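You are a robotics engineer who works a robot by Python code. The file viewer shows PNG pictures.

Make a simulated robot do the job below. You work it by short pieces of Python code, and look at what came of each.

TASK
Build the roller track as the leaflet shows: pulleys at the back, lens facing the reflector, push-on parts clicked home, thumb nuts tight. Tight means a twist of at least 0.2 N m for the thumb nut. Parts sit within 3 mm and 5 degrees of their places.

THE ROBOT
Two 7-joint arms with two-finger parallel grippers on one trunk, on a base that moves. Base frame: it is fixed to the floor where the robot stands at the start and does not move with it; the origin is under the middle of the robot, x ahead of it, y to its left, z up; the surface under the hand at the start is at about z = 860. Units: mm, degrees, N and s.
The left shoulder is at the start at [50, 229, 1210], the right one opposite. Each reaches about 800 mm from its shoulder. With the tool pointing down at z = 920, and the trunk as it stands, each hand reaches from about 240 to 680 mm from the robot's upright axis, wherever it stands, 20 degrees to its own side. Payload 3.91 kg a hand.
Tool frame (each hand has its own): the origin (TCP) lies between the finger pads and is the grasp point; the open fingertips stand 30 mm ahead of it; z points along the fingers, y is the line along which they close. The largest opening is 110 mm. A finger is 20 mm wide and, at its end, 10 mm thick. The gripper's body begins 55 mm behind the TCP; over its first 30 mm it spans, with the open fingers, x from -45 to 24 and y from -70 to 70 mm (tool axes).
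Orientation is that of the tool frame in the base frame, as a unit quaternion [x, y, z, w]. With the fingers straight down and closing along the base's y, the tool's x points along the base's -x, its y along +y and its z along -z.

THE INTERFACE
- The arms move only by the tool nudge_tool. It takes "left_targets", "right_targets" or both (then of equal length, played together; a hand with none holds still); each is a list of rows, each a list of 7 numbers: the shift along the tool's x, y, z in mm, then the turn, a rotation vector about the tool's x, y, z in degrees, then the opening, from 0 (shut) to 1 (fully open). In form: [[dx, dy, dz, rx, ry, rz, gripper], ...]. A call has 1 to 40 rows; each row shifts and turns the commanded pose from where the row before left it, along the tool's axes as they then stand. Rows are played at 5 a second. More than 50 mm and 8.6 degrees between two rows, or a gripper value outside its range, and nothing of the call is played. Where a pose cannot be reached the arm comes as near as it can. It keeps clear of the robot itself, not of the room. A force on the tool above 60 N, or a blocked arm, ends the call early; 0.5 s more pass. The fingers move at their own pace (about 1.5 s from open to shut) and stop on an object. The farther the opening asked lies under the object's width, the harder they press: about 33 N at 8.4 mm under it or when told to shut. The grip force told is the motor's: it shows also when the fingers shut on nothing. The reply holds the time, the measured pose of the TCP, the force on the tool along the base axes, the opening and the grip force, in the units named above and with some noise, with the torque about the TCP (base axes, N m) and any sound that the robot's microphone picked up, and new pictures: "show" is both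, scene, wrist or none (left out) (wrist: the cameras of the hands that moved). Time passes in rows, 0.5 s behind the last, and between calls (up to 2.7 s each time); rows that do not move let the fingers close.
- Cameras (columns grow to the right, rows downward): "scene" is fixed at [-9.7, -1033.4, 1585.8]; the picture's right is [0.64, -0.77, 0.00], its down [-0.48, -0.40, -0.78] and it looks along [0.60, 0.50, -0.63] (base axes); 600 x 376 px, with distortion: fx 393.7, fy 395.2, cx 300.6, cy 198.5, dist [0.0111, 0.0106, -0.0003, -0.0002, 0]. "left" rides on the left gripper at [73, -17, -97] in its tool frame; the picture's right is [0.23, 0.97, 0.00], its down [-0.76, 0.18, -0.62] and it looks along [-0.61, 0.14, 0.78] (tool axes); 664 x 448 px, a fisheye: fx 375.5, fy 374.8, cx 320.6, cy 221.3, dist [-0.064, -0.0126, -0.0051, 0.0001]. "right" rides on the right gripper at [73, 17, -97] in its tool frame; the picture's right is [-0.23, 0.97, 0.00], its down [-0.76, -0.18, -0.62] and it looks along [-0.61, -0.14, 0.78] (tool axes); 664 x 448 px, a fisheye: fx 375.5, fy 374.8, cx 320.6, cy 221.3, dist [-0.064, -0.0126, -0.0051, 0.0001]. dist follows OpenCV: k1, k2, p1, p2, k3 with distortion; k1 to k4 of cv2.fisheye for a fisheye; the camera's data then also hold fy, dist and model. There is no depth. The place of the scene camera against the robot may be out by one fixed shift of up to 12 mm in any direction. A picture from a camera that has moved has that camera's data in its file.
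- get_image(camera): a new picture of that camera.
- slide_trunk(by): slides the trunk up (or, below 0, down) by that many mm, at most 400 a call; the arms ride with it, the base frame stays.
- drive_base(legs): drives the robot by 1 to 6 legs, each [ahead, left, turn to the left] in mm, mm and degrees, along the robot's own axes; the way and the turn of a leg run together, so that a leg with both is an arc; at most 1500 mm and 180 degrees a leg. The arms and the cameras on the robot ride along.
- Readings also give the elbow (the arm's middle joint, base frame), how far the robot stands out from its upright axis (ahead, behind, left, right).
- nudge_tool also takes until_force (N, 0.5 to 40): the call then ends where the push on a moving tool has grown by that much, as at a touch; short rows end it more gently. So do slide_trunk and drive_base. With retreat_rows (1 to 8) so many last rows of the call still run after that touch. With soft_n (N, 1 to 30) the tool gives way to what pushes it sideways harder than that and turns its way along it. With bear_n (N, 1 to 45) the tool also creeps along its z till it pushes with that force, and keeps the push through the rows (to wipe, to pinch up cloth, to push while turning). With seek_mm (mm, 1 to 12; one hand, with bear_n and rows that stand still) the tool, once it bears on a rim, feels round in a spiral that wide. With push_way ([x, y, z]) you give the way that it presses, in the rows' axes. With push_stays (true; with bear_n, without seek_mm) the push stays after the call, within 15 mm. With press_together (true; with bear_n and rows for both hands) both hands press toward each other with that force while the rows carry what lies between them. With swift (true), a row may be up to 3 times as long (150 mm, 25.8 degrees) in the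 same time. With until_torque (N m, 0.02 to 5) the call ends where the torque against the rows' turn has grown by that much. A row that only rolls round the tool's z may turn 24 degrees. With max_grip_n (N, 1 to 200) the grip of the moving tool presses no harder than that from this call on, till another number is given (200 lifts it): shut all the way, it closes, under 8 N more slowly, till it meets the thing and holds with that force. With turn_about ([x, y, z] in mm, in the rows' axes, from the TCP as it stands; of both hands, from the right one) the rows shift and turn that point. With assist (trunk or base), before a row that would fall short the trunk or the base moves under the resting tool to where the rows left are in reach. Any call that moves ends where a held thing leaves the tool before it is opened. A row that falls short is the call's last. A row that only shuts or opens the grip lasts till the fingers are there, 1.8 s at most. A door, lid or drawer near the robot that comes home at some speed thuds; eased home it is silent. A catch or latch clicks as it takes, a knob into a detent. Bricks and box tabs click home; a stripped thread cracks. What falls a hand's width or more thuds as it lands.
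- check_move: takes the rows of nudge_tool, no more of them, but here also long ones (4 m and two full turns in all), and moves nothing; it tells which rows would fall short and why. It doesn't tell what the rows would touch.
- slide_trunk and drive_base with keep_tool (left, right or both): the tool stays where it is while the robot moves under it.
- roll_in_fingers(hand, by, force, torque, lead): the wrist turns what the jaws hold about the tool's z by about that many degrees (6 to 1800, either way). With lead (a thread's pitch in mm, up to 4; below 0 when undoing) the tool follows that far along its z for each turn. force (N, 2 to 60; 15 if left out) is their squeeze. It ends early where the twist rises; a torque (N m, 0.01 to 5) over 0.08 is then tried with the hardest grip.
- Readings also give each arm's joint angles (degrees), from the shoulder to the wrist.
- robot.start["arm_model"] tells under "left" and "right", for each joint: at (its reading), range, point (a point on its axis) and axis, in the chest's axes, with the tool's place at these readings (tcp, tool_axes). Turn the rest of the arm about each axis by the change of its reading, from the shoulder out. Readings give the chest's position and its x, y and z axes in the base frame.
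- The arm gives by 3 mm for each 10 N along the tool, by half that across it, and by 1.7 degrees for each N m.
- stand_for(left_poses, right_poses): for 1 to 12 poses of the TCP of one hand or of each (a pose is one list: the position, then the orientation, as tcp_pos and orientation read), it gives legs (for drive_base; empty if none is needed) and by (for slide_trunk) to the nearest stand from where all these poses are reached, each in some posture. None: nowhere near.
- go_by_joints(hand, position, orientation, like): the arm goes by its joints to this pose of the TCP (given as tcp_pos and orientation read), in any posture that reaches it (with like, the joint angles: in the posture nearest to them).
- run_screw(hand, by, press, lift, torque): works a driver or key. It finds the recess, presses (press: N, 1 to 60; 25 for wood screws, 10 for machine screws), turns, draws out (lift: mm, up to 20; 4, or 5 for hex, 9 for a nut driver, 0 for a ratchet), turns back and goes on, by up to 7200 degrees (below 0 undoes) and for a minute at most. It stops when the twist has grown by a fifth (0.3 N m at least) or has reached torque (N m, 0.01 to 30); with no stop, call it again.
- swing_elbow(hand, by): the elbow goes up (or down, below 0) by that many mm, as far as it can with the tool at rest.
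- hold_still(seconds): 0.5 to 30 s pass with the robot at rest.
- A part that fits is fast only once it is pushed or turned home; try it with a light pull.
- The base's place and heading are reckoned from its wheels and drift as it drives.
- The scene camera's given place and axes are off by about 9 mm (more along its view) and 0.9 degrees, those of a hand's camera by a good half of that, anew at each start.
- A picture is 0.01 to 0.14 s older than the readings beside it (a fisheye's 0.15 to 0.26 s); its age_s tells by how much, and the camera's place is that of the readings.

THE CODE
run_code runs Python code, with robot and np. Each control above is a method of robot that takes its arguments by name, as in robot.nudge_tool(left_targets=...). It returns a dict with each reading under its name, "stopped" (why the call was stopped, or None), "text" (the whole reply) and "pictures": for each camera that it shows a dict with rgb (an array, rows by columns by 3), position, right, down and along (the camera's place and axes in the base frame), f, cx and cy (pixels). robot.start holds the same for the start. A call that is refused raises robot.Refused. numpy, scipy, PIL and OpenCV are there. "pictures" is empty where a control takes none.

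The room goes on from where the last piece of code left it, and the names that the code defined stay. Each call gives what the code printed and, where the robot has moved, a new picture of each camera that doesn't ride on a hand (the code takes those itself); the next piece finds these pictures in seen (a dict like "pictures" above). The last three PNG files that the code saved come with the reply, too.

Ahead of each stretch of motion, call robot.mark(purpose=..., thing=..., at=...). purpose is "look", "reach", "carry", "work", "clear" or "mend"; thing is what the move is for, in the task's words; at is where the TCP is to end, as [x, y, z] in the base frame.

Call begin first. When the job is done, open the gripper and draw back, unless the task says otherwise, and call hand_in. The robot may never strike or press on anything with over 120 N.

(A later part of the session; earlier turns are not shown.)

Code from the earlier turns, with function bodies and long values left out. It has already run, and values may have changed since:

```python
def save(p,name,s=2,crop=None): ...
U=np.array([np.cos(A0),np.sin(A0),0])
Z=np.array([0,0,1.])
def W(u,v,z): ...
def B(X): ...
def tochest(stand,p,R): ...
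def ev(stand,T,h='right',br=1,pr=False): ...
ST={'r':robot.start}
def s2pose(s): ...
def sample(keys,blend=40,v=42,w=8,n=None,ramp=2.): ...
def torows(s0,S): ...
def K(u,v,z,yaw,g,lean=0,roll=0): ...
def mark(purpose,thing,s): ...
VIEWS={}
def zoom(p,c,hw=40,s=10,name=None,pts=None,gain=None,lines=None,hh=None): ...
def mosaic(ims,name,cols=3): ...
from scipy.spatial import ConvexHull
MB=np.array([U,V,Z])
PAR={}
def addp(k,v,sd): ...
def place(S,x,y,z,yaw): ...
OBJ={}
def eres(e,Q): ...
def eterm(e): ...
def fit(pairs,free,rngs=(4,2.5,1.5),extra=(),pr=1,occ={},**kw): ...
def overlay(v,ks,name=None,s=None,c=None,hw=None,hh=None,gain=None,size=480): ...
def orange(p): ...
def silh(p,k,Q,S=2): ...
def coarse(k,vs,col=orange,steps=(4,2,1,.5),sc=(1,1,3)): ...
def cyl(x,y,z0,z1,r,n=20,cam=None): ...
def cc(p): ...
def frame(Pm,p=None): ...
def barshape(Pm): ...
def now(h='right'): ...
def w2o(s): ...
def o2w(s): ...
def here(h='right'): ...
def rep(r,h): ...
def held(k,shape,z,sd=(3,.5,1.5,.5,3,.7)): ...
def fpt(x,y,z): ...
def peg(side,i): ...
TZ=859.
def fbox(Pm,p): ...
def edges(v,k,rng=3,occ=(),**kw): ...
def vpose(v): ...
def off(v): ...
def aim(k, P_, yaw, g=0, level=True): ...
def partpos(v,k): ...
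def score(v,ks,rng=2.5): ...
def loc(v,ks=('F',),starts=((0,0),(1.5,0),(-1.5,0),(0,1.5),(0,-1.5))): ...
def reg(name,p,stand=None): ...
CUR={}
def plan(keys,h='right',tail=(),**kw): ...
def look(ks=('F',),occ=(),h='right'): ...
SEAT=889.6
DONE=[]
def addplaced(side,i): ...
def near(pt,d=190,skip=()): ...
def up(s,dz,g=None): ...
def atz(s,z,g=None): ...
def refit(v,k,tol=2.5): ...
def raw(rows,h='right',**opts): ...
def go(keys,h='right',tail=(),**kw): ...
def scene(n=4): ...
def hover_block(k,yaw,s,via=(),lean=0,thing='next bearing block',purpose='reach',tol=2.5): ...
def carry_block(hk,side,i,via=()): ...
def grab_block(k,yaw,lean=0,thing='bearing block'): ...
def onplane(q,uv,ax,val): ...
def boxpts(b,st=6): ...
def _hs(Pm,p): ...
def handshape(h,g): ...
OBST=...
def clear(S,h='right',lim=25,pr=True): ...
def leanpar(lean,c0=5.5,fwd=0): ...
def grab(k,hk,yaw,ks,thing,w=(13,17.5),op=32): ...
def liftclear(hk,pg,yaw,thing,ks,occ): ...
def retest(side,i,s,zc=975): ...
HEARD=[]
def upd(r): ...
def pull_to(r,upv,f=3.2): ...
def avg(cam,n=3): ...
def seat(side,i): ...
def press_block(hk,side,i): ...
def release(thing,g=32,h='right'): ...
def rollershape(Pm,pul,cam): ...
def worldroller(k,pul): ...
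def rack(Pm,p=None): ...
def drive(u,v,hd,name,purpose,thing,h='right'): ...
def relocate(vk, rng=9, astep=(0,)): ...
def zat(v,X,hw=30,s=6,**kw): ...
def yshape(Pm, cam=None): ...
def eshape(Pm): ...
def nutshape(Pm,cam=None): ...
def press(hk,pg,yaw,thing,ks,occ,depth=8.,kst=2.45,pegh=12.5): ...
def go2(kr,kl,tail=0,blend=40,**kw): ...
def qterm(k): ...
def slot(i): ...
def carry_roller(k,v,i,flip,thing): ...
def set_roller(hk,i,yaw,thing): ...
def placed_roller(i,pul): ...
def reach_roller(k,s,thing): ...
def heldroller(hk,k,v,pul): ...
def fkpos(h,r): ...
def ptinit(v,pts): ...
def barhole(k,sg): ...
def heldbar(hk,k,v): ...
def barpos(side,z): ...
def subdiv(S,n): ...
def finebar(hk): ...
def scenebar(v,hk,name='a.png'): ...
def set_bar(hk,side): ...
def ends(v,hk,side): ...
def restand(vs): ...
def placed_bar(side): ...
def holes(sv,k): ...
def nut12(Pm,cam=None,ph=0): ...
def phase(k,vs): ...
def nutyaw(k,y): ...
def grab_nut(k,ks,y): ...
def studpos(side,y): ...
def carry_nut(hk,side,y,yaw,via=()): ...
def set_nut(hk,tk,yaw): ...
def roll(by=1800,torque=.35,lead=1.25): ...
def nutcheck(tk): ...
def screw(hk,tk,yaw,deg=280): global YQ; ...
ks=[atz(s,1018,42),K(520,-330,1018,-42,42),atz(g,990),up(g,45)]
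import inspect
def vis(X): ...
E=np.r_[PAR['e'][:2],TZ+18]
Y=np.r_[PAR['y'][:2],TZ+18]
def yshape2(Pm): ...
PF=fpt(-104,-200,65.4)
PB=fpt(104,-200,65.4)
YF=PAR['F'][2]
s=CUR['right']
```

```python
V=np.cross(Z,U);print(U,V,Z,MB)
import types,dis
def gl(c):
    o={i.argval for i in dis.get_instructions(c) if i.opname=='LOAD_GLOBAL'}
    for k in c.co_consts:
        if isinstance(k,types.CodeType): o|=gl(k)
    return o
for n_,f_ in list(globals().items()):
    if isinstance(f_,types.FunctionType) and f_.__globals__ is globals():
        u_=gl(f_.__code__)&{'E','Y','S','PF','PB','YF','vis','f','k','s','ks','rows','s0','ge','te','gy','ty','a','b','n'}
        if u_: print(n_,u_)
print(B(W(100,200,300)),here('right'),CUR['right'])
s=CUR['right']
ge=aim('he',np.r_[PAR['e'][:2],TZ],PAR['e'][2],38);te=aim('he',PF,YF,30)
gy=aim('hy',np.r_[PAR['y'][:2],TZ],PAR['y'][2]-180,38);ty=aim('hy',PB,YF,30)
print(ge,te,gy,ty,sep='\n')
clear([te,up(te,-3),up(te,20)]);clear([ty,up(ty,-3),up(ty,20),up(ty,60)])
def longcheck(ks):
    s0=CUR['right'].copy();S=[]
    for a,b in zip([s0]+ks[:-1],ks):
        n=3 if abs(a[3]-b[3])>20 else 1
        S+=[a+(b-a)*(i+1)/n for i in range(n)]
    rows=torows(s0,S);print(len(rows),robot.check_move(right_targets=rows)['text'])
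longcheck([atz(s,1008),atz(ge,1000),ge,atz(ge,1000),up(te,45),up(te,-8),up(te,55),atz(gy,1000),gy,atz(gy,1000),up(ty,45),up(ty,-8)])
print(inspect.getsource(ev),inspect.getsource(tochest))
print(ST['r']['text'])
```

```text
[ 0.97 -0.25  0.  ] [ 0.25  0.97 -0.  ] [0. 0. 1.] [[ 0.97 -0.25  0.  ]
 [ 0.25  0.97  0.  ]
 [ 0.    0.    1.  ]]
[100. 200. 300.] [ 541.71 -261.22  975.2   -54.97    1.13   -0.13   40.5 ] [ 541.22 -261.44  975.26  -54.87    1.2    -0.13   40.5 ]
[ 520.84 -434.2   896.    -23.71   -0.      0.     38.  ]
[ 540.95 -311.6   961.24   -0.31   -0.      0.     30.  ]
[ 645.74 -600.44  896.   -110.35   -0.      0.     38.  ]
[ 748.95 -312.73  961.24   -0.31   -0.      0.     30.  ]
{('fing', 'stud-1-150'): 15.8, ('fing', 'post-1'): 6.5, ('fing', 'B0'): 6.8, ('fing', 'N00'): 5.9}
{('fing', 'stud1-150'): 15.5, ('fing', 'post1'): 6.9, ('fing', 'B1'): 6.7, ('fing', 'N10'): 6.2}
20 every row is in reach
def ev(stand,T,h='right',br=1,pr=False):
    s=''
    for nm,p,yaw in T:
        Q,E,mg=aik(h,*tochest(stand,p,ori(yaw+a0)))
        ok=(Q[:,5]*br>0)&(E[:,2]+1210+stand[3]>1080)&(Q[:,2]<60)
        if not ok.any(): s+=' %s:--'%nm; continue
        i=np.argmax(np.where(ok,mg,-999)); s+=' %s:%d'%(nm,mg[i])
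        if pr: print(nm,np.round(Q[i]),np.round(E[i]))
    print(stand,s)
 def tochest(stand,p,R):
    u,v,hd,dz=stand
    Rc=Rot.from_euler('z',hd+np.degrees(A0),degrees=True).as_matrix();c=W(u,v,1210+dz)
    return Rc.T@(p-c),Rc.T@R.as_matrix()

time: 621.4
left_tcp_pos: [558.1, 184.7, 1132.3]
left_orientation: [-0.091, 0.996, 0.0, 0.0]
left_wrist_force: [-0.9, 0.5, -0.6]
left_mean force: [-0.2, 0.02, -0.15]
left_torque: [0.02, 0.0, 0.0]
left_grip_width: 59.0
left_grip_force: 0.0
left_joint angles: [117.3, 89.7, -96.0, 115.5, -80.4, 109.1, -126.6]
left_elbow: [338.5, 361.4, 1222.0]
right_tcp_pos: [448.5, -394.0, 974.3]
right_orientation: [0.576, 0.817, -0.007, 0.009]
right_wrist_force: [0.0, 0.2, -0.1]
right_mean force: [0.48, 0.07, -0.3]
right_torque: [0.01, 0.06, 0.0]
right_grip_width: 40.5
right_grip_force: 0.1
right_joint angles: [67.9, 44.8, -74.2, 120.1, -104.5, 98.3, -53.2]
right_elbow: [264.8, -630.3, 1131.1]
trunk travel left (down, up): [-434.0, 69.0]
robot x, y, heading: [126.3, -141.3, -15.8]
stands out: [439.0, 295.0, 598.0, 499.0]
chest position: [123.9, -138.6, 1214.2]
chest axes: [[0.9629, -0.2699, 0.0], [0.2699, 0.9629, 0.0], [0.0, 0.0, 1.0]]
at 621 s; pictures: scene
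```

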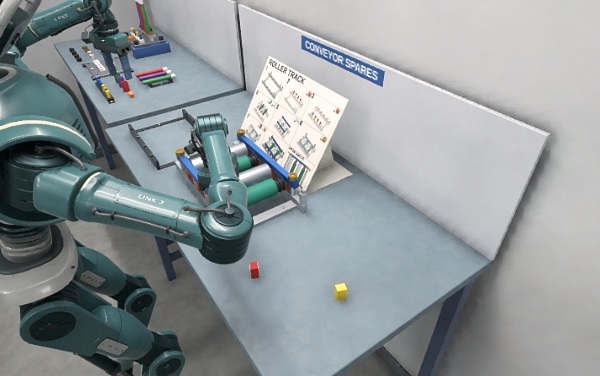

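```python
s=CUR['right'];ks=[atz(s,1022,40.5),atz(ge,1005),up(ge,55)]
c_=clear(sample([s]+ks,blend=30))
assert all(v_>2 for k_,v_ in c_.items())
mark('reach','red reflector',ge)
go(ks,tail=[38,38],blend=30)
v=look(['e']);overlay(v,['e','F','y'],'a.png',s=2,c=(332,160),hw=332,hh=160)
```

```text
{('fing', 'stud-1-150'): 10.9, ('fing', 'post-1'): 18.6, ('fing', 'B0'): 13.4, ('fing', 'N00'): 7.0, ('fing', 'w3'): 20.7}
t623.7 right [ 521.53 -435.28  950.88  -23.59    0.03    0.16] F [ 0.7 -0.   0.1] T [0.02 0.03 0.01] grip 37.3 0.0 q [  60   76  -71  121 -101   84 -113] ez 1173 stop: None
    {'right_mean force': [0.3, 0.36, 0.07]}
H125 pose [ 521.74 -435.43  951.19  -23.57    0.06    0.21] off [-0.21  0.15 -0.31 -0.02 -0.03 -0.05] e:0.31(141)
at 624 s; pictures: scene, a.png
```

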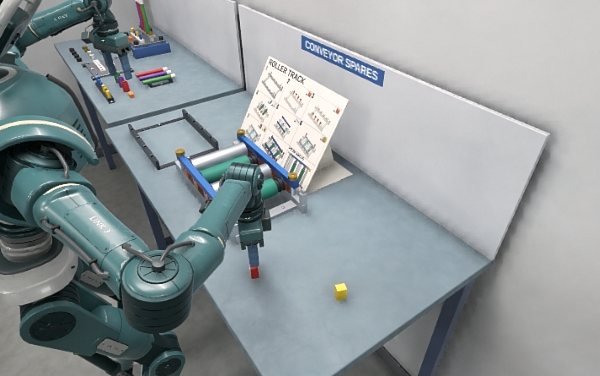

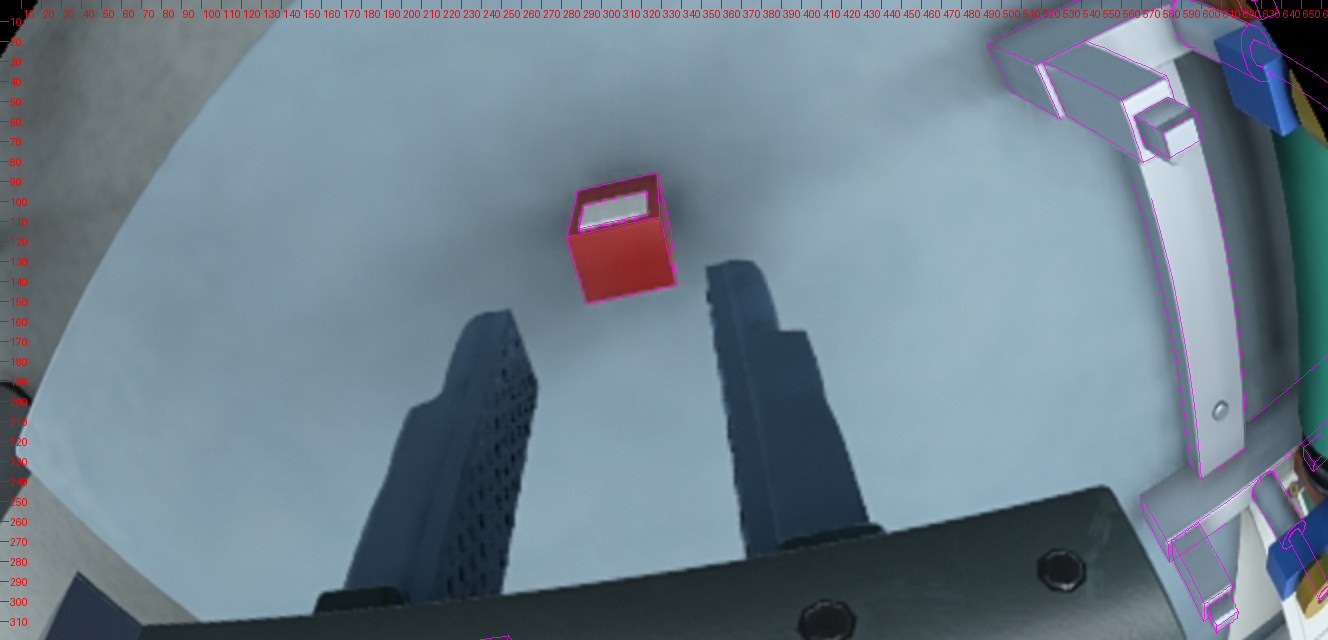

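```python
v=grab('e','he',PAR['e'][2],['e'],'red reflector',w=(19,23.5),op=38)
v=look([],['he']);overlay(v,['he'],'a.png',s=5,c=(305,160),hw=80,hh=80)
```

```text
t625.2 right [ 520.4  -433.94  895.88  -23.62    0.04   -0.42] F [1.1 0.7 0.3] T [ 0.    0.02 -0.01] grip 37.3 0.0 q [  54   74  -74  118 -108   78 -112] ez 1155 stop: None
    {'right_mean force': [0.04, -0.26, -0.29]}
H126 pose [ 520.5  -434.53  895.66  -23.62   -0.12   -0.47] off [-0.1   0.58  0.23 -0.    0.16  0.05] e:0.30(211)
  e [ 520.84 -434.2   -23.69] d [0.   0.01 0.02] res 0.32(211)
  in tool [-0.25  0.74 36.65]
t626.0 right [ 520.41 -433.3   895.68  -23.59   -0.01   -0.31] F [0.4 0.4 0.2] T [-0.    0.01 -0.01] grip 21.6 32.5 q [  54   74  -74  118 -108   78 -112] ez 1153 stop: None
    {'right_mean force': [0.03, 0.02, 0.13]}
 held he [-0.22 -0.01 36.43 -0.11 -0.23  0.02] res 0.28(140)
at 626 s; pictures: scene, a.png
```

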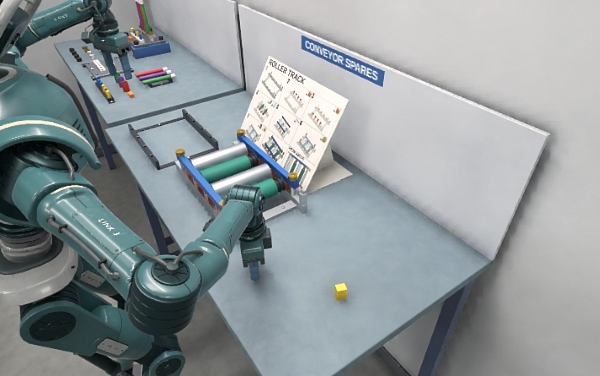

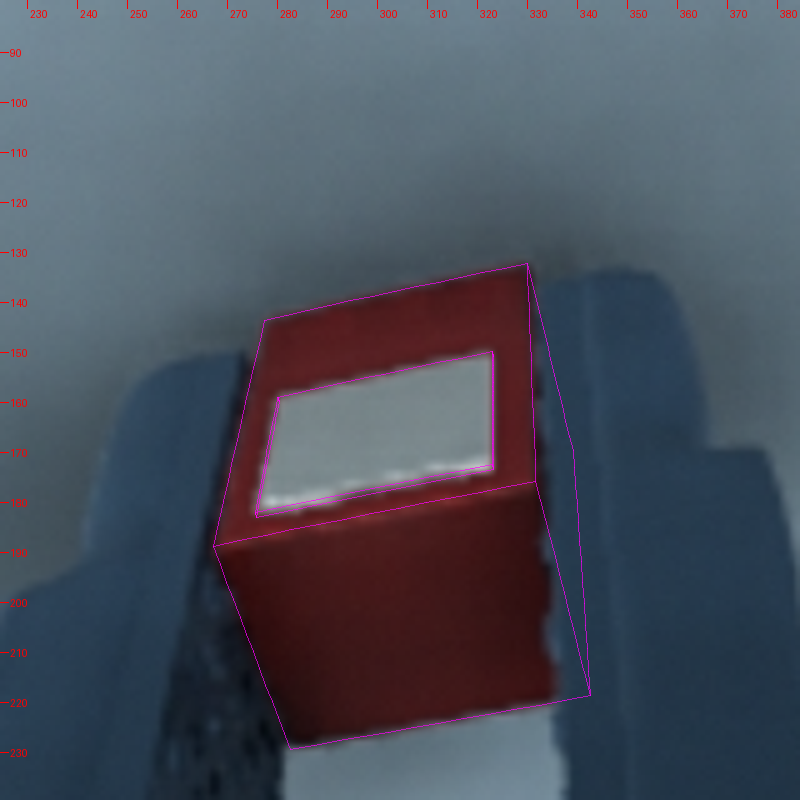

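```python
def partclear(hk,S_):
    out={};EQ={k:ConvexHull(x).equations for k,x in OBST.items()}
    Vx,Ed,_=OBJ[hk](PAR);X0=np.concatenate([np.linspace(Vx[i],Vx[j],9) for i,j in Ed]+[[PAR[hk][:3]]])
    for s_ in S_:
        t,R=s2pose(s_);X=B(R.apply(X0)+t)
        for k,eq in EQ.items():
            d=(X@eq[:,:3].T+eq[:,3]).max(1).min()
            if d<25: out[k]=min(out.get(k,99),round(float(d),1))
    print('part',out);return out
s=CUR['right'];t1=aim('he',PF+[0,0,19],YF);ks=[atz(s,985,0),atz(t1,1008),t1]
S_=sample([atz(s,s[2],0)]+ks,blend=35,n=60);S_[:,6]=22
clear(S_);pc=partclear('he',S_);assert all(x>4 for k_,x in pc.items() if k_!='table')
mark('carry','red reflector to the front post',t1)
r=go(ks,tail=[0,0],blend=35);assert r['right_grip_width']>19
v=look(['F']+DONE,['he']+DONE);print('offset',partpos(v,'he')-PF)
overlay(v,['he','F']+DONE,'a.png',s=2,c=(332,160),hw=332,hh=160);overlay(v,['he','F'],'b.png',s=6,c=(300,140),hw=60,hh=75)
```

```text
{('fing', 'table'): 7.4, ('fing', 'N00'): 14.4, ('fing', 'stud-1-150'): 19.8, ('fing', 'B0'): 10.8, ('fing', 'post-1'): 13.6}
part {'table': 1.1, 'B0': 21.5, 'post-1': 7.2, 'N00': 24.9}
t628.1 right [ 540.37 -309.98  981.27   -0.7     0.09    0.13] F [0. 0. 0.] T [0.02 0.06 0.03] grip 21.5 33.0 q [  67   54  -72  122 -102   96 -115] ez 1145 stop: None
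    {'right_mean force': [0.26, -0.11, -0.88]}
 held he [-0.22  0.04 36.16 -0.06 -0.89  0.05] res 0.28(143)
H128 pose [ 540.09 -310.63  980.25   -0.53   -0.14    0.3 ] off [ 0.28  0.66  1.02 -0.17  0.22 -0.17] F:0.40(131) q01:0.08(26) q02:0.11(42) q03:0.25(48) w2:0.20(39) w3:0.34(47) w1:0.34(24) B0:0.20(151) N00:0.20(111)
offset [-0.74  1.2  19.85]
at 628 s; pictures: scene, a.png, b.png
```

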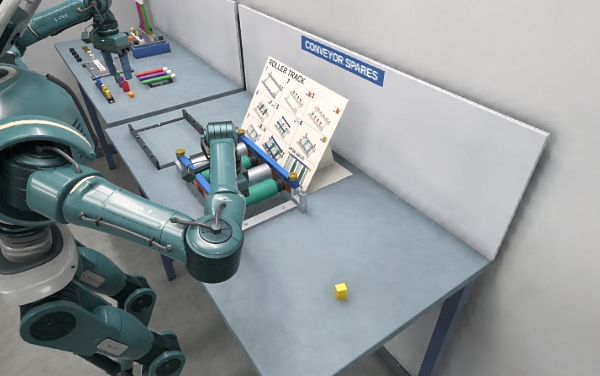

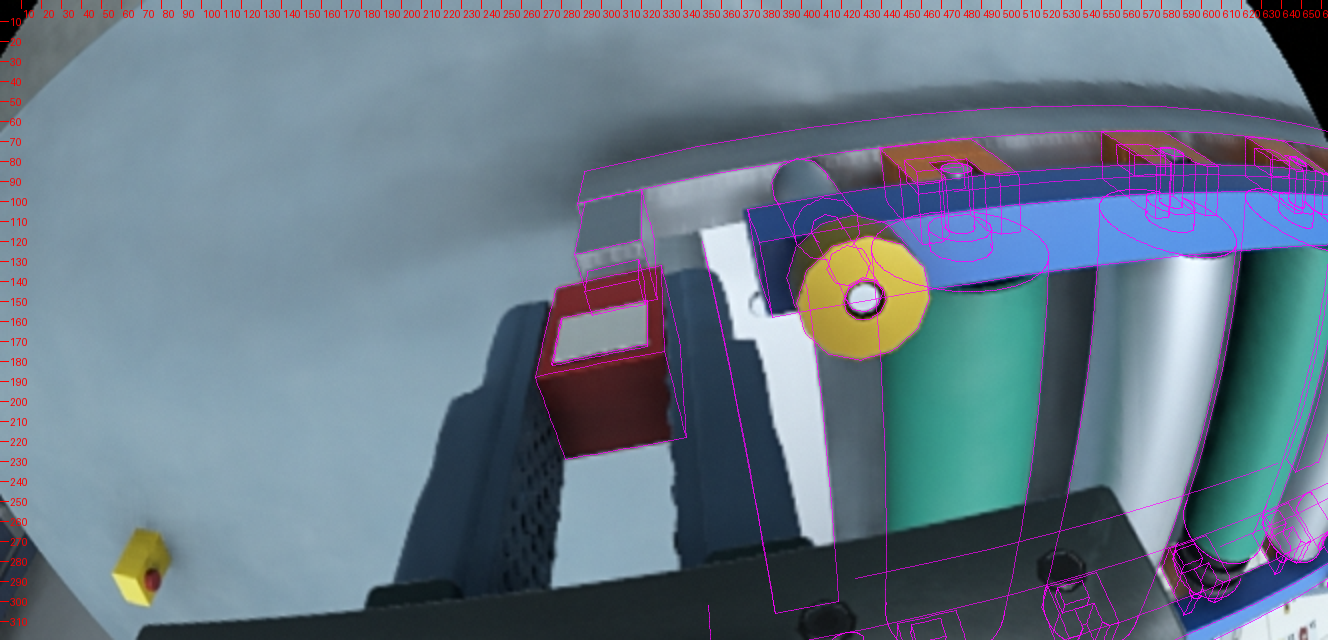

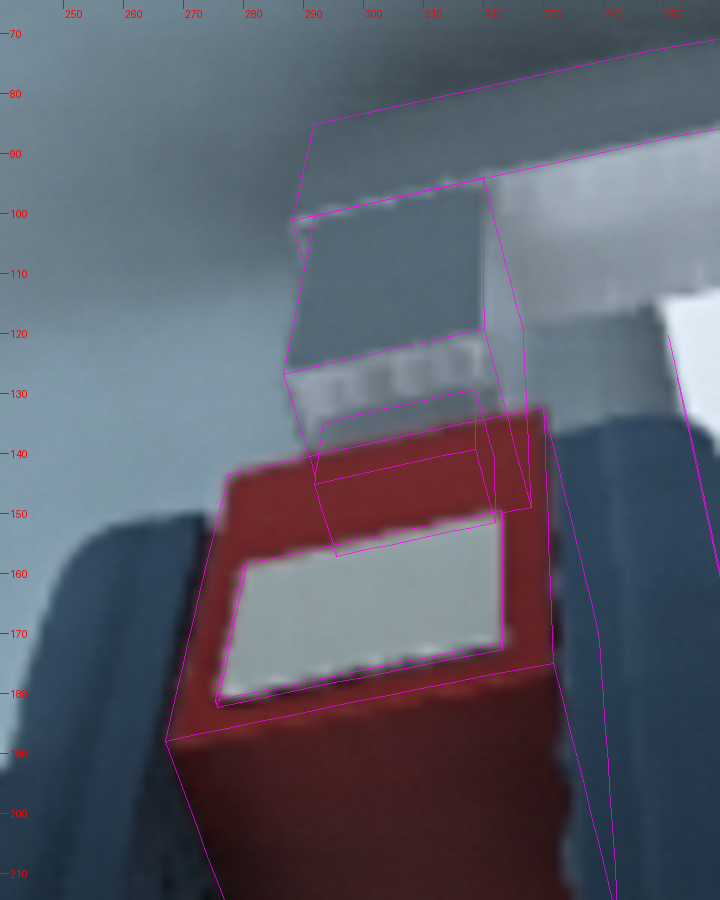

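```python
PAR['he'][4]=-.3;PAR['he'][2]=36.35
press('he',PF,YF,'red reflector',['F']+DONE,DONE)
v=look(['F']+DONE,['he']+DONE);print('offset under pull',partpos(v,'he')-PF)
overlay(v,['he','F'],'b.png',s=6,c=(300,140),hw=60,hh=75)
```

```text
t630.7 right [ 541.26 -311.01  962.04   -0.06    0.06   -0.23] F [-2.6 -2.  20.6] T [-0.03  0.08  0.13] grip 21.5 33.1 q [  65   54  -74  120 -104   94 -116] ez 1140 stop: None
    {'right_mean force': [-3.59, -1.61, 20.64], 'heard': 'snap'}
 held he [-0.15  0.04 36.24 -0.05 -0.53  0.18] res 0.26(143)
H129 pose [ 541.02 -311.82  961.36    0.06   -0.13   -0.06] off [ 0.24  0.81  0.68 -0.12  0.19 -0.17] F:0.30(107) q01:0.22(16) q02:0.18(45) q03:0.20(55) w2:0.31(27) w3:0.22(38) B0:0.24(126) N00:0.19(118)
  seat offset [ 0.13 -0.21  0.88] heard snap
t632.0 right [ 541.88 -312.17  960.93   -0.11   -0.04   -0.27] F [-2.2 -1.5  0.3] T [ 0.02 -0.11  0.1 ] grip 21.5 33.3 q [  65   54  -74  121 -104   94 -116] ez 1140 stop: None
    {'right_mean force': [-2.4, -1.03, -0.09]}
t632.9 right [ 541.69 -310.88  961.94   -0.06   -0.06   -0.37] F [-2.  -2.3 -6.1] T [-0.03 -0.14  0.06] grip 21.5 33.0 q [  65   54  -74  121 -104   94 -116] ez 1136 stop: None
    {'right_mean force': [-2.04, -0.93, -5.12]}
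 held he [-0.22  0.04 36.37 -0.17 -0.56  0.11] res 0.30(135)
H130 pose [ 541.16 -311.79  961.33    0.02   -0.27   -0.15] off [ 0.54  0.9   0.61 -0.08  0.21 -0.22] F:0.35(110) q01:0.16(16) q02:0.19(44) q03:0.25(56) w2:0.30(28) w3:0.36(40) B0:0.23(128) N00:0.22(118)
offset under pull [ 0.25 -0.24  0.71]
at 633 s; pictures: scene, b.png
```

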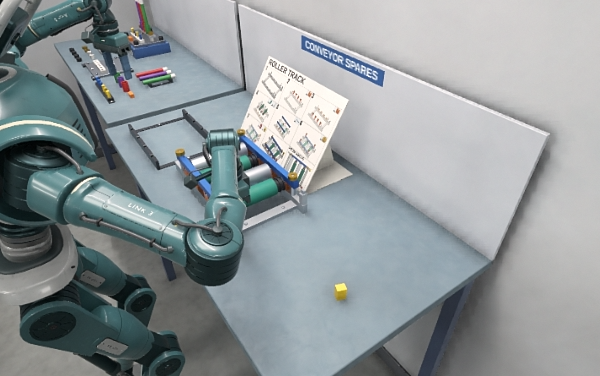

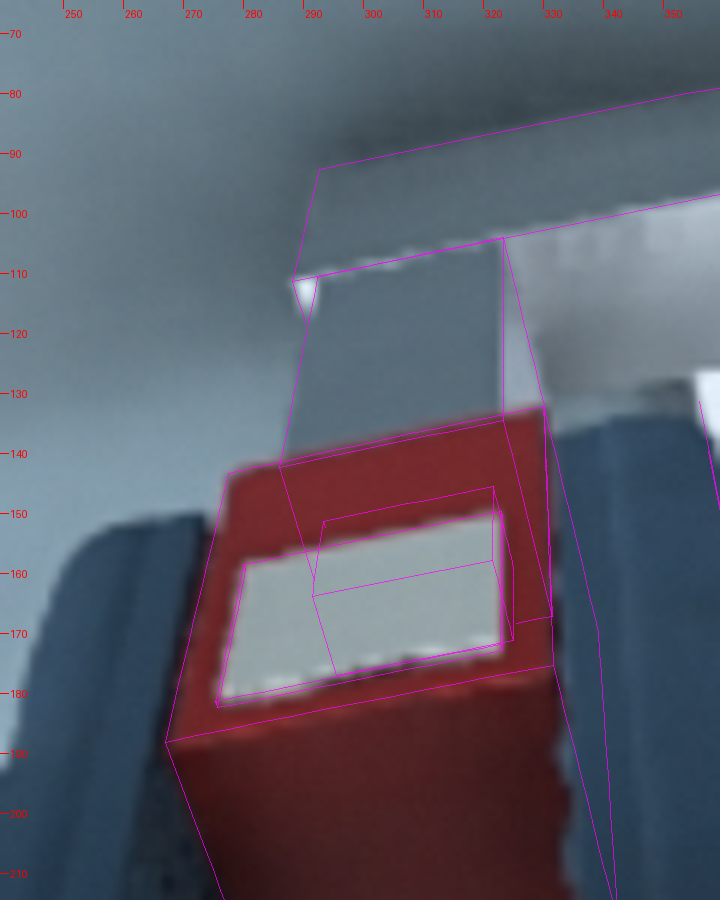

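```python
addp('RE',[*PF[:2],PF[2]+.7,YF],[.5,.5,.7,1.]);OBJ['RE']=lambda Pm,p=None:place(eshape(Pm),*Pm['RE']);OBST['RE']=OBJ['RE'](PAR)[0];DONE.append('RE')
s=CUR['right'].copy();s[6]=30
ks=[atz(s,1028,30),atz(gy,1005),up(gy,55)]
c_=clear(sample([s]+ks,blend=30,n=80));assert all(x>2 for x in c_.values())
release('red reflector',30)
mark('reach','yellow sensor',gy)
r=go(ks,tail=[38,38],blend=30);print(r.get('heard'))
v=look(['y']);overlay(v,['y','F','RE'],'a.png',s=2,c=(332,160),hw=332,hh=160)
```

```text
{('fing', 'stud-1-150'): 16.1, ('fing', 'post-1'): 6.3, ('fing', 'B0'): 7.0, ('fing', 'N00'): 6.1, ('fing', 'RE'): 3.8}
t633.6 right [ 541.97 -310.71  962.35   -0.14   -0.04   -0.32] F [-1.   0.5  0.5] T [ 0.   -0.01  0.03] grip 30.2 0.1 q [  65   54  -74  121 -104   94 -116] ez 1136 stop: None
t637.8 right [ 645.83 -601.36  951.63 -110.44    0.25   -0.05] F [ 0.2  1.7 -0.4] T [ 0.03 -0.01  0.  ] grip 36.2 0.0 q [ 66  65 -68  72 -99  87 -65] ez 1160 stop: None
    {'right_mean force': [0.02, 0.02, -0.01]}
None
H131 pose [ 646.58 -600.79  950.41 -110.44    0.24   -0.07] off [-0.75 -0.57  1.22  0.    0.01  0.02] y:0.33(114)
at 638 s; pictures: scene, a.png
```

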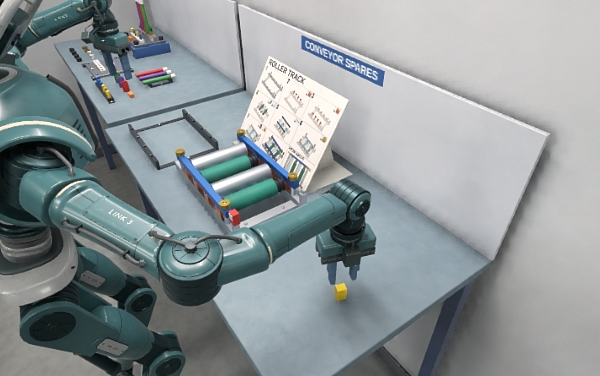

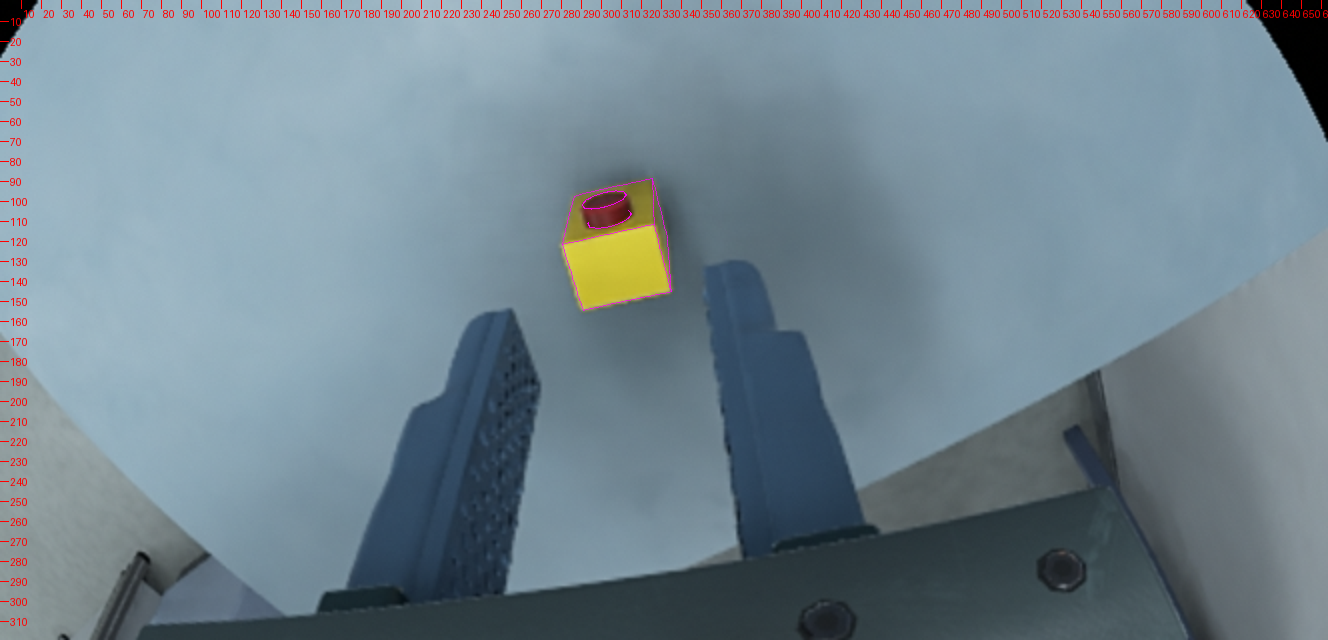

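```python
v=grab('y','hy',PAR['y'][2]-180,['y'],'yellow sensor',w=(19,23.5),op=38)
v=look([],['hy']);overlay(v,['hy'],'a.png',s=5,c=(305,160),hw=80,hh=80)
```

```text
t639.3 right [ 644.68 -599.64  896.32 -110.43   -0.28    0.11] F [ 0.3  0.2 -0.4] T [ 0.01  0.01 -0.02] grip 36.2 0.1 q [ 61  64 -70  69 -99  80 -66] ez 1141 stop: None
    {'right_mean force': [0.03, -0.13, -0.42]}
H132 pose [ 644.19 -600.34  894.76 -110.42   -0.34    0.11] off [ 0.49  0.7   1.56 -0.01  0.07 -0.  ] y:0.35(156)
  y [ 645.75 -600.42   69.44] d [ 0.01  0.01 -0.21] res 0.33(158)
  in tool [ 0.25  1.42 35.76]
t640.1 right [ 644.69 -599.65  896.51 -110.43   -0.28    0.12] F [0.4 0.1 0.5] T [ 0.01 -0.03  0.05] grip 21.2 33.4 q [ 61  64 -70  69 -99  80 -66] ez 1141 stop: None
    {'right_mean force': [-0.27, -0.02, -0.13]}
 held hy [ 0.01 -0.01 36.    0.04 -0.6   0.08] res 0.24(107)
at 640 s; pictures: scene, a.png
```

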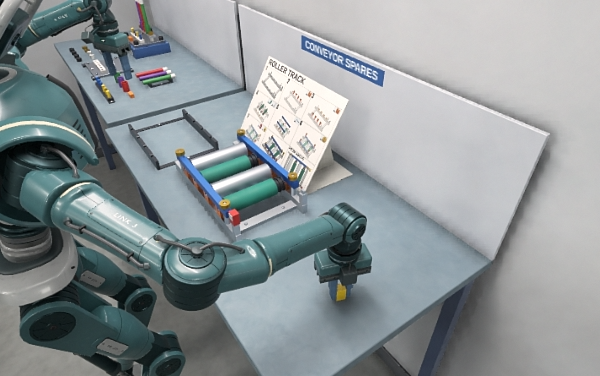

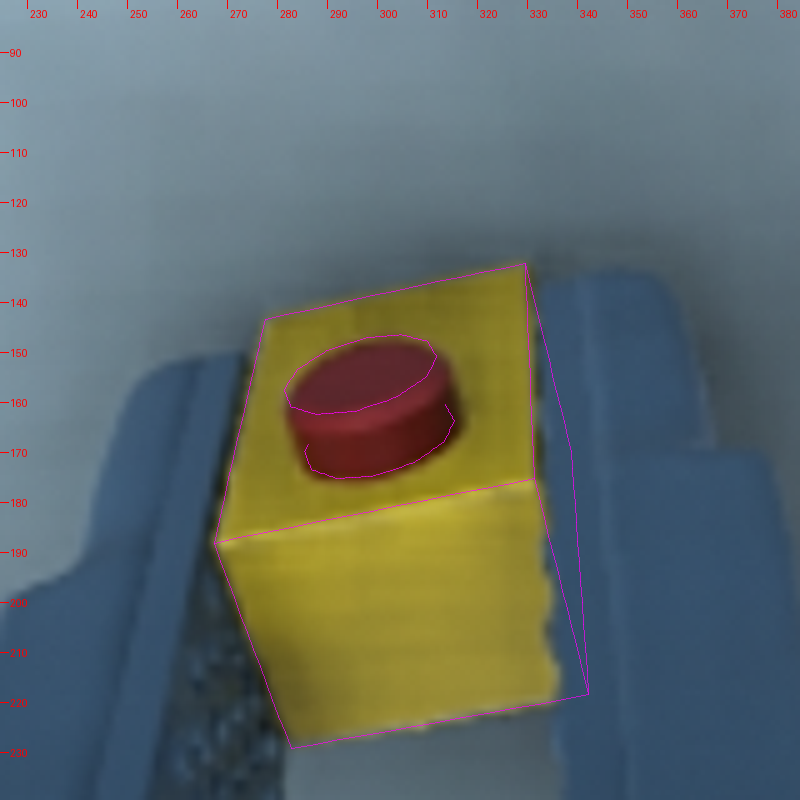

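```python
PAR['hy'][4]=-.35
s=CUR['right'];t1=aim('hy',PB+[0,0,19],YF);ks=[atz(s,975,0),atz(t1,1010),t1]
S_=sample([atz(s,s[2],0)]+ks,blend=35,n=80);S_[:,6]=22
c_=clear(S_);pc=partclear('hy',S_);assert all(x>4 for k_,x in pc.items() if k_!='table') and all(x>4 for x in c_.values())
longcheck(ks+[up(t1,-28),up(t1,60)])
mark('carry','yellow sensor to the back post',t1)
r=go(ks,tail=[0,0],blend=35);assert r['right_grip_width']>19
v=look(['F']+DONE,['hy']+DONE);print('offset',partpos(v,'hy')-PB)
overlay(v,['hy','F']+DONE,'a.png',s=2,c=(332,160),hw=332,hh=160);overlay(v,['hy','F'],'b.png',s=6,c=(300,140),hw=60,hh=75)
```

```text
{('fing', 'table'): 7.8, ('fing', 'N10'): 14.8, ('fing', 'stud1-150'): 19.5, ('fing', 'post1'): 13.2, ('fing', 'B1'): 10.7}
part {'table': 1.8, 'post1': 7.2, 'B1': 21.5}
7 every row is in reach
t644.2 right [ 748.42 -311.86  980.68   -0.48   -0.29   -0.14] F [ 0.7  0.4 -0.7] T [-0.02  0.06  0.02] grip 21.2 33.3 q [  78   28  -75   63 -103   93 -146] ez 1158 stop: None
    {'right_mean force': [-0.02, 0.3, -0.65]}
 held hy [-0.29 -0.09 36.86 -0.15  0.35  0.3 ] res 0.35(91)
H134 pose [ 748.86 -312.04  981.01   -0.59    0.06   -0.12] off [-0.44  0.18 -0.33  0.11 -0.34 -0.03] F:0.36(129) q11:0.29(14) q12:0.24(15) q13:0.15(7) w2:0.30(39) w3:0.42(56) w1:0.20(10) B1:0.15(162) N10:0.18(105)
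offset [ 0.23  0.52 19.91]
at 644 s; pictures: scene, a.png, b.png
```

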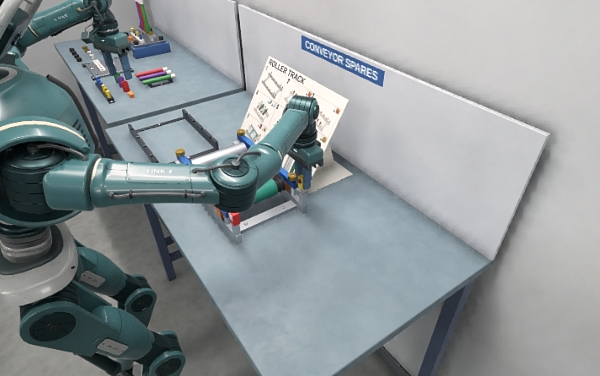

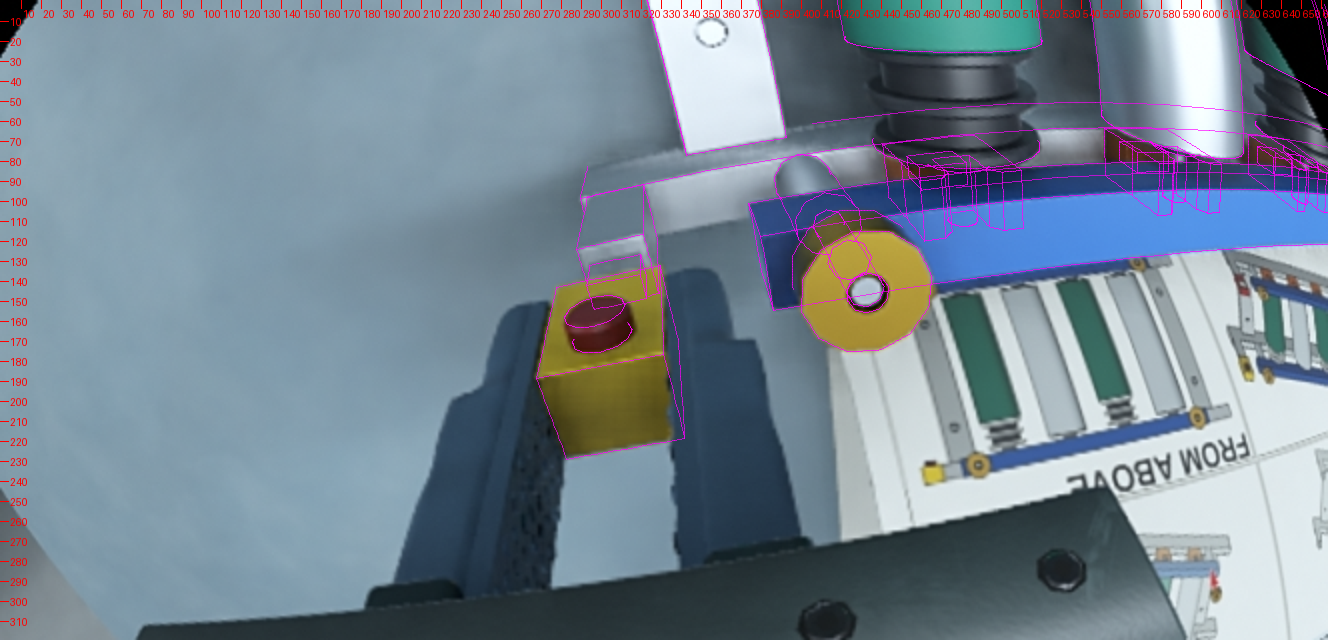

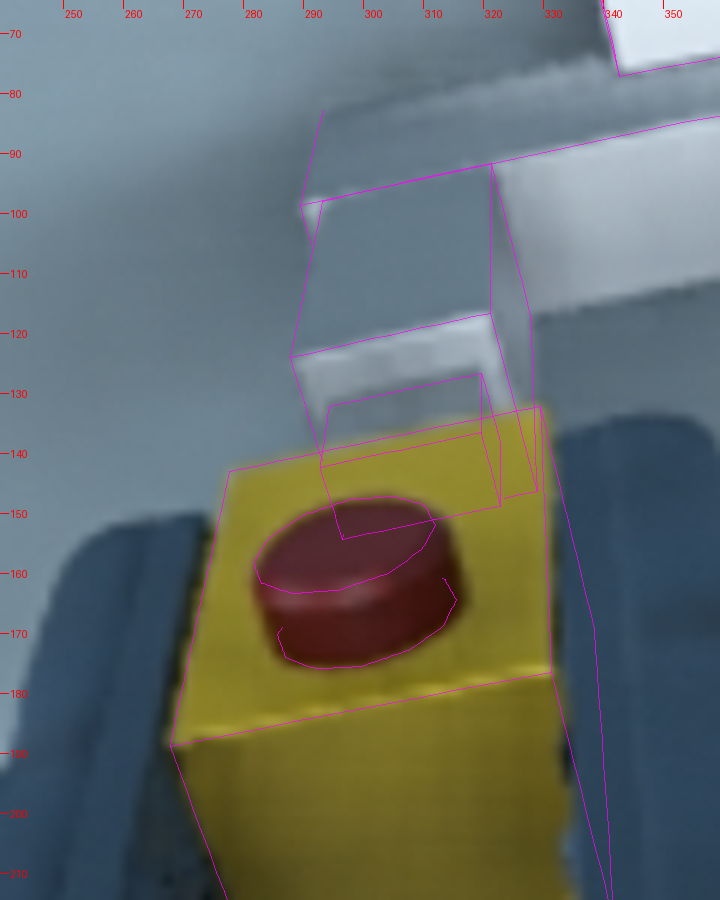

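```python
def pull_to(r,upv,f=3.2):
    for i in range(3):
        fz=r['right_mean force'][2]
        if r.get('heard') or fz<-1.8: break
        d=(fz+f)/2.7;r=raw([list(upv*d)+[0,0,0,0]]+[[0]*7]*3)
    return r
PAR['hy'][:]=[-.15,0,36.3,0,-.3,.1]
press('hy',PB+[0,0,.5],YF,'yellow sensor',['F']+DONE,DONE)
v=look(['F']+DONE,['hy']+DONE);print('offset under pull',partpos(v,'hy')-PB)
overlay(v,['hy','F'],'b.png',s=6,c=(300,140),hw=60,hh=75)
```

```text
t646.8 right [ 750.08 -313.27  961.41   -0.12   -0.38    0.01] F [-2.2 -1.1 14.2] T [-0.14  0.03 -0.02] grip 21.2 33.4 q [  76   27  -76   62 -104   91 -148] ez 1149 stop: None
    {'right_mean force': [-2.87, -0.58, 14.22], 'heard': 'snap'}
 held hy [-0.26 -0.02 37.01 -0.04  0.58  0.28] res 0.25(81)
H135 pose [ 748.6  -312.72  961.84   -0.11   -0.1     0.03] off [ 1.48 -0.55 -0.43 -0.01 -0.28 -0.02] F:0.45(119) q11:0.39(8) q12:0.14(15) q13:0.38(9) w2:0.46(40) w3:0.33(66) w1:0.13(4) B1:0.19(143) N10:0.23(114)
  seat offset [-0.15  0.    0.09] heard snap
t648.1 right [ 750.12 -313.27  961.37   -0.12   -0.42   -0.01] F [-0.3 -0.8  3.4] T [-0.05 -0.04 -0.02] grip 21.2 32.7 q [  77   28  -76   62 -104   92 -147] ez 1151 stop: None
    {'right_mean force': [-1.18, 0.48, 3.23]}
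t649.0 right [ 750.06 -313.21  961.36   -0.12   -0.44   -0.03] F [-2.1  0.5 -1. ] T [ 0.04 -0.02 -0.04] grip 21.2 33.1 q [  77   28  -76   62 -104   92 -147] ez 1151 stop: None
    {'right_mean force': [-2.79, 1.6, -1.26]}
t649.9 right [ 750.06 -313.29  961.44   -0.12   -0.45   -0.01] F [-3.5  1.2 -1.7] T [-0.03 -0.09 -0.01] grip 21.2 33.4 q [  77   28  -76   62 -104   92 -147] ez 1151 stop: None
    {'right_mean force': [-2.53, 1.96, -1.34]}
t650.8 right [ 750.14 -313.31  961.39   -0.13   -0.48    0.02] F [-3.8  1.2 -3.5] T [-0.17 -0.26  0.02] grip 21.2 33.0 q [  77   28  -76   62 -104   92 -147] ez 1153 stop: None
    {'right_mean force': [-2.55, 1.93, -3.08]}
 held hy [-0.2  -0.09 36.86 -0.11  0.51  0.33] res 0.28(89)
H136 pose [ 748.64 -312.73  961.89   -0.13   -0.23    0.04] off [ 1.5  -0.57 -0.5   0.   -0.25 -0.02] F:0.38(115) q11:0.38(8) q12:0.24(17) q13:0.38(9) w2:0.47(39) w3:0.27(66) w1:0.16(4) B1:0.18(146) N10:0.23(114)
offset under pull [-0.26 -0.08  0.78]
at 651 s; pictures: scene, b.png
```

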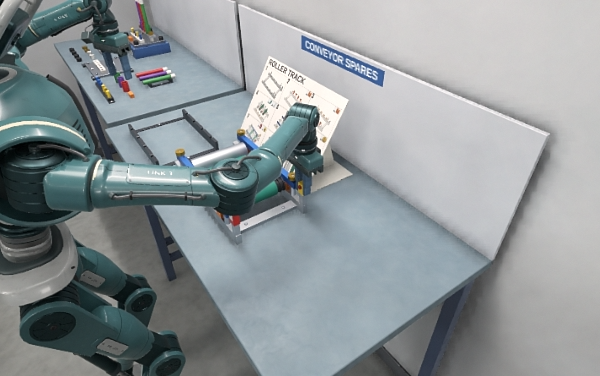

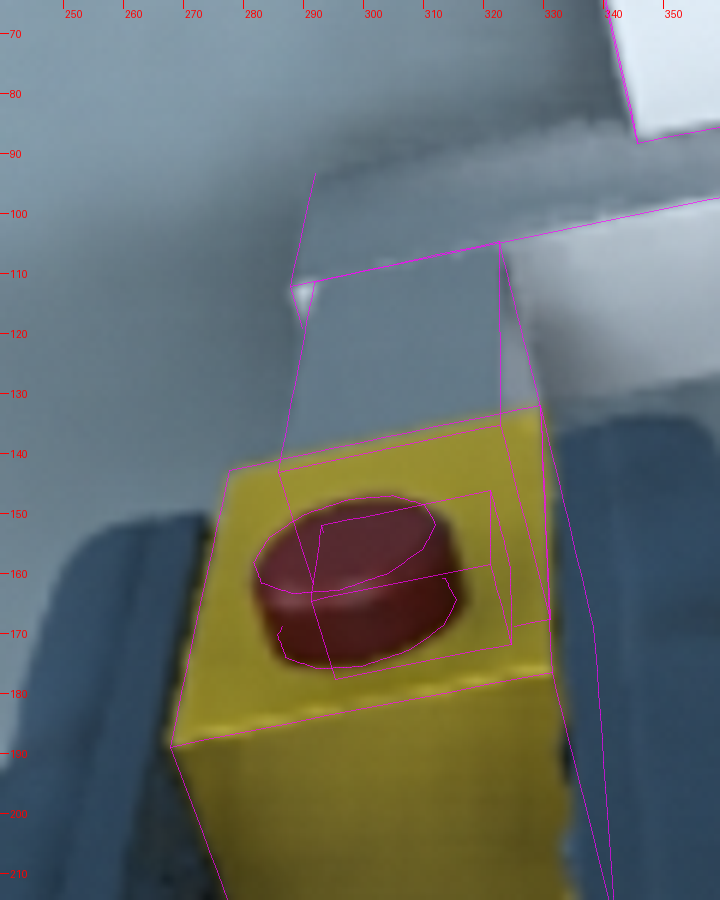

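```python
addp('SE',[*PB[:2],PB[2]+.7,YF+180],[.5,.5,.7,1.]);OBJ['SE']=lambda Pm,p=None:place(yshape(Pm),*Pm['SE']);OBST['SE']=OBJ['SE'](PAR)[0];DONE.append('SE')
s=CUR['right'].copy();s[6]=30
pk=K(570,-390,1130,-12,60);ks=[atz(s,1050,30),pk]
c_=clear(sample([s]+ks,blend=35,n=80));assert all(x>2 for x in c_.values())
longcheck(ks)
release('yellow sensor',30)
mark('clear','hand clear of the roller track',pk)
r=go(ks,tail=[60,60],blend=35);print(r.get('heard'))
v=look(['F']+DONE,DONE);zoom(VIEWS[v],(332,170),332,2,'a.png',hh=170)
vl=look(['F']+DONE,DONE,h='left');zoom(VIEWS[vl],(332,170),332,2,'b.png',hh=170)
vs=scene(6);zoom(VIEWS[vs],(255,165),110,6,'c.png',hh=90)
print(HEARD[-12:])
```

```text
{('fing', 'stud1-150'): 15.6, ('fing', 'post1'): 6.9, ('fing', 'B1'): 6.7, ('fing', 'N10'): 6.1, ('fing', 'SE'): 4.3}
2 every row is in reach
t651.8 right [ 750.26 -313.19  962.32   -0.06   -0.65    0.22] F [ 0.4 -0.2  0.6] T [-0.   -0.02 -0.01] grip 30.1 0.0 q [  77   27  -76   61 -104   92 -148] ez 1152 stop: None
t654.1 right [ 573.46 -389.57 1129.72  -11.99   -0.57   -0.12] F [ 0.6  0.2 -0.9] T [0. 0. 0.] grip 58.9 0.1 q [  92   61  -72  110  -82  108 -118] ez 1225 stop: None
    {'right_mean force': [-0.57, 0.13, 0.41]}
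None
H137 pose [ 573.05 -389.48 1130.07  -11.98   -0.35   -0.02] off [ 0.41 -0.08 -0.35 -0.02 -0.21 -0.11] F:0.30(133) q11:0.36(8) q12:0.24(5) q13:0.18(3) q10:0.29(5) w2:0.08(62) w3:0.13(78) w1:0.14(61) w0:0.26(28) B1:0.17(153) N10:0.24(31) RE:0.46(22) SE:0.30(25)
H138 pose [ 494.18  324.9  1132.64   25.68    0.01   -0.06] off [-0.07  0.33  0.04 -0.05  0.07  0.01] F:0.18(94) q10:0.60(4) w0:0.11(26) B1:0.12(9)
[(117.5, 'snap'), (127.9, 'snap'), (144.6, 'snap'), (158.2, 'snap'), (174.9, 'snap'), (630.7, 'snap'), (646.8, 'snap')]
at 654 s; pictures: scene, a.png, b.png, c.png
```

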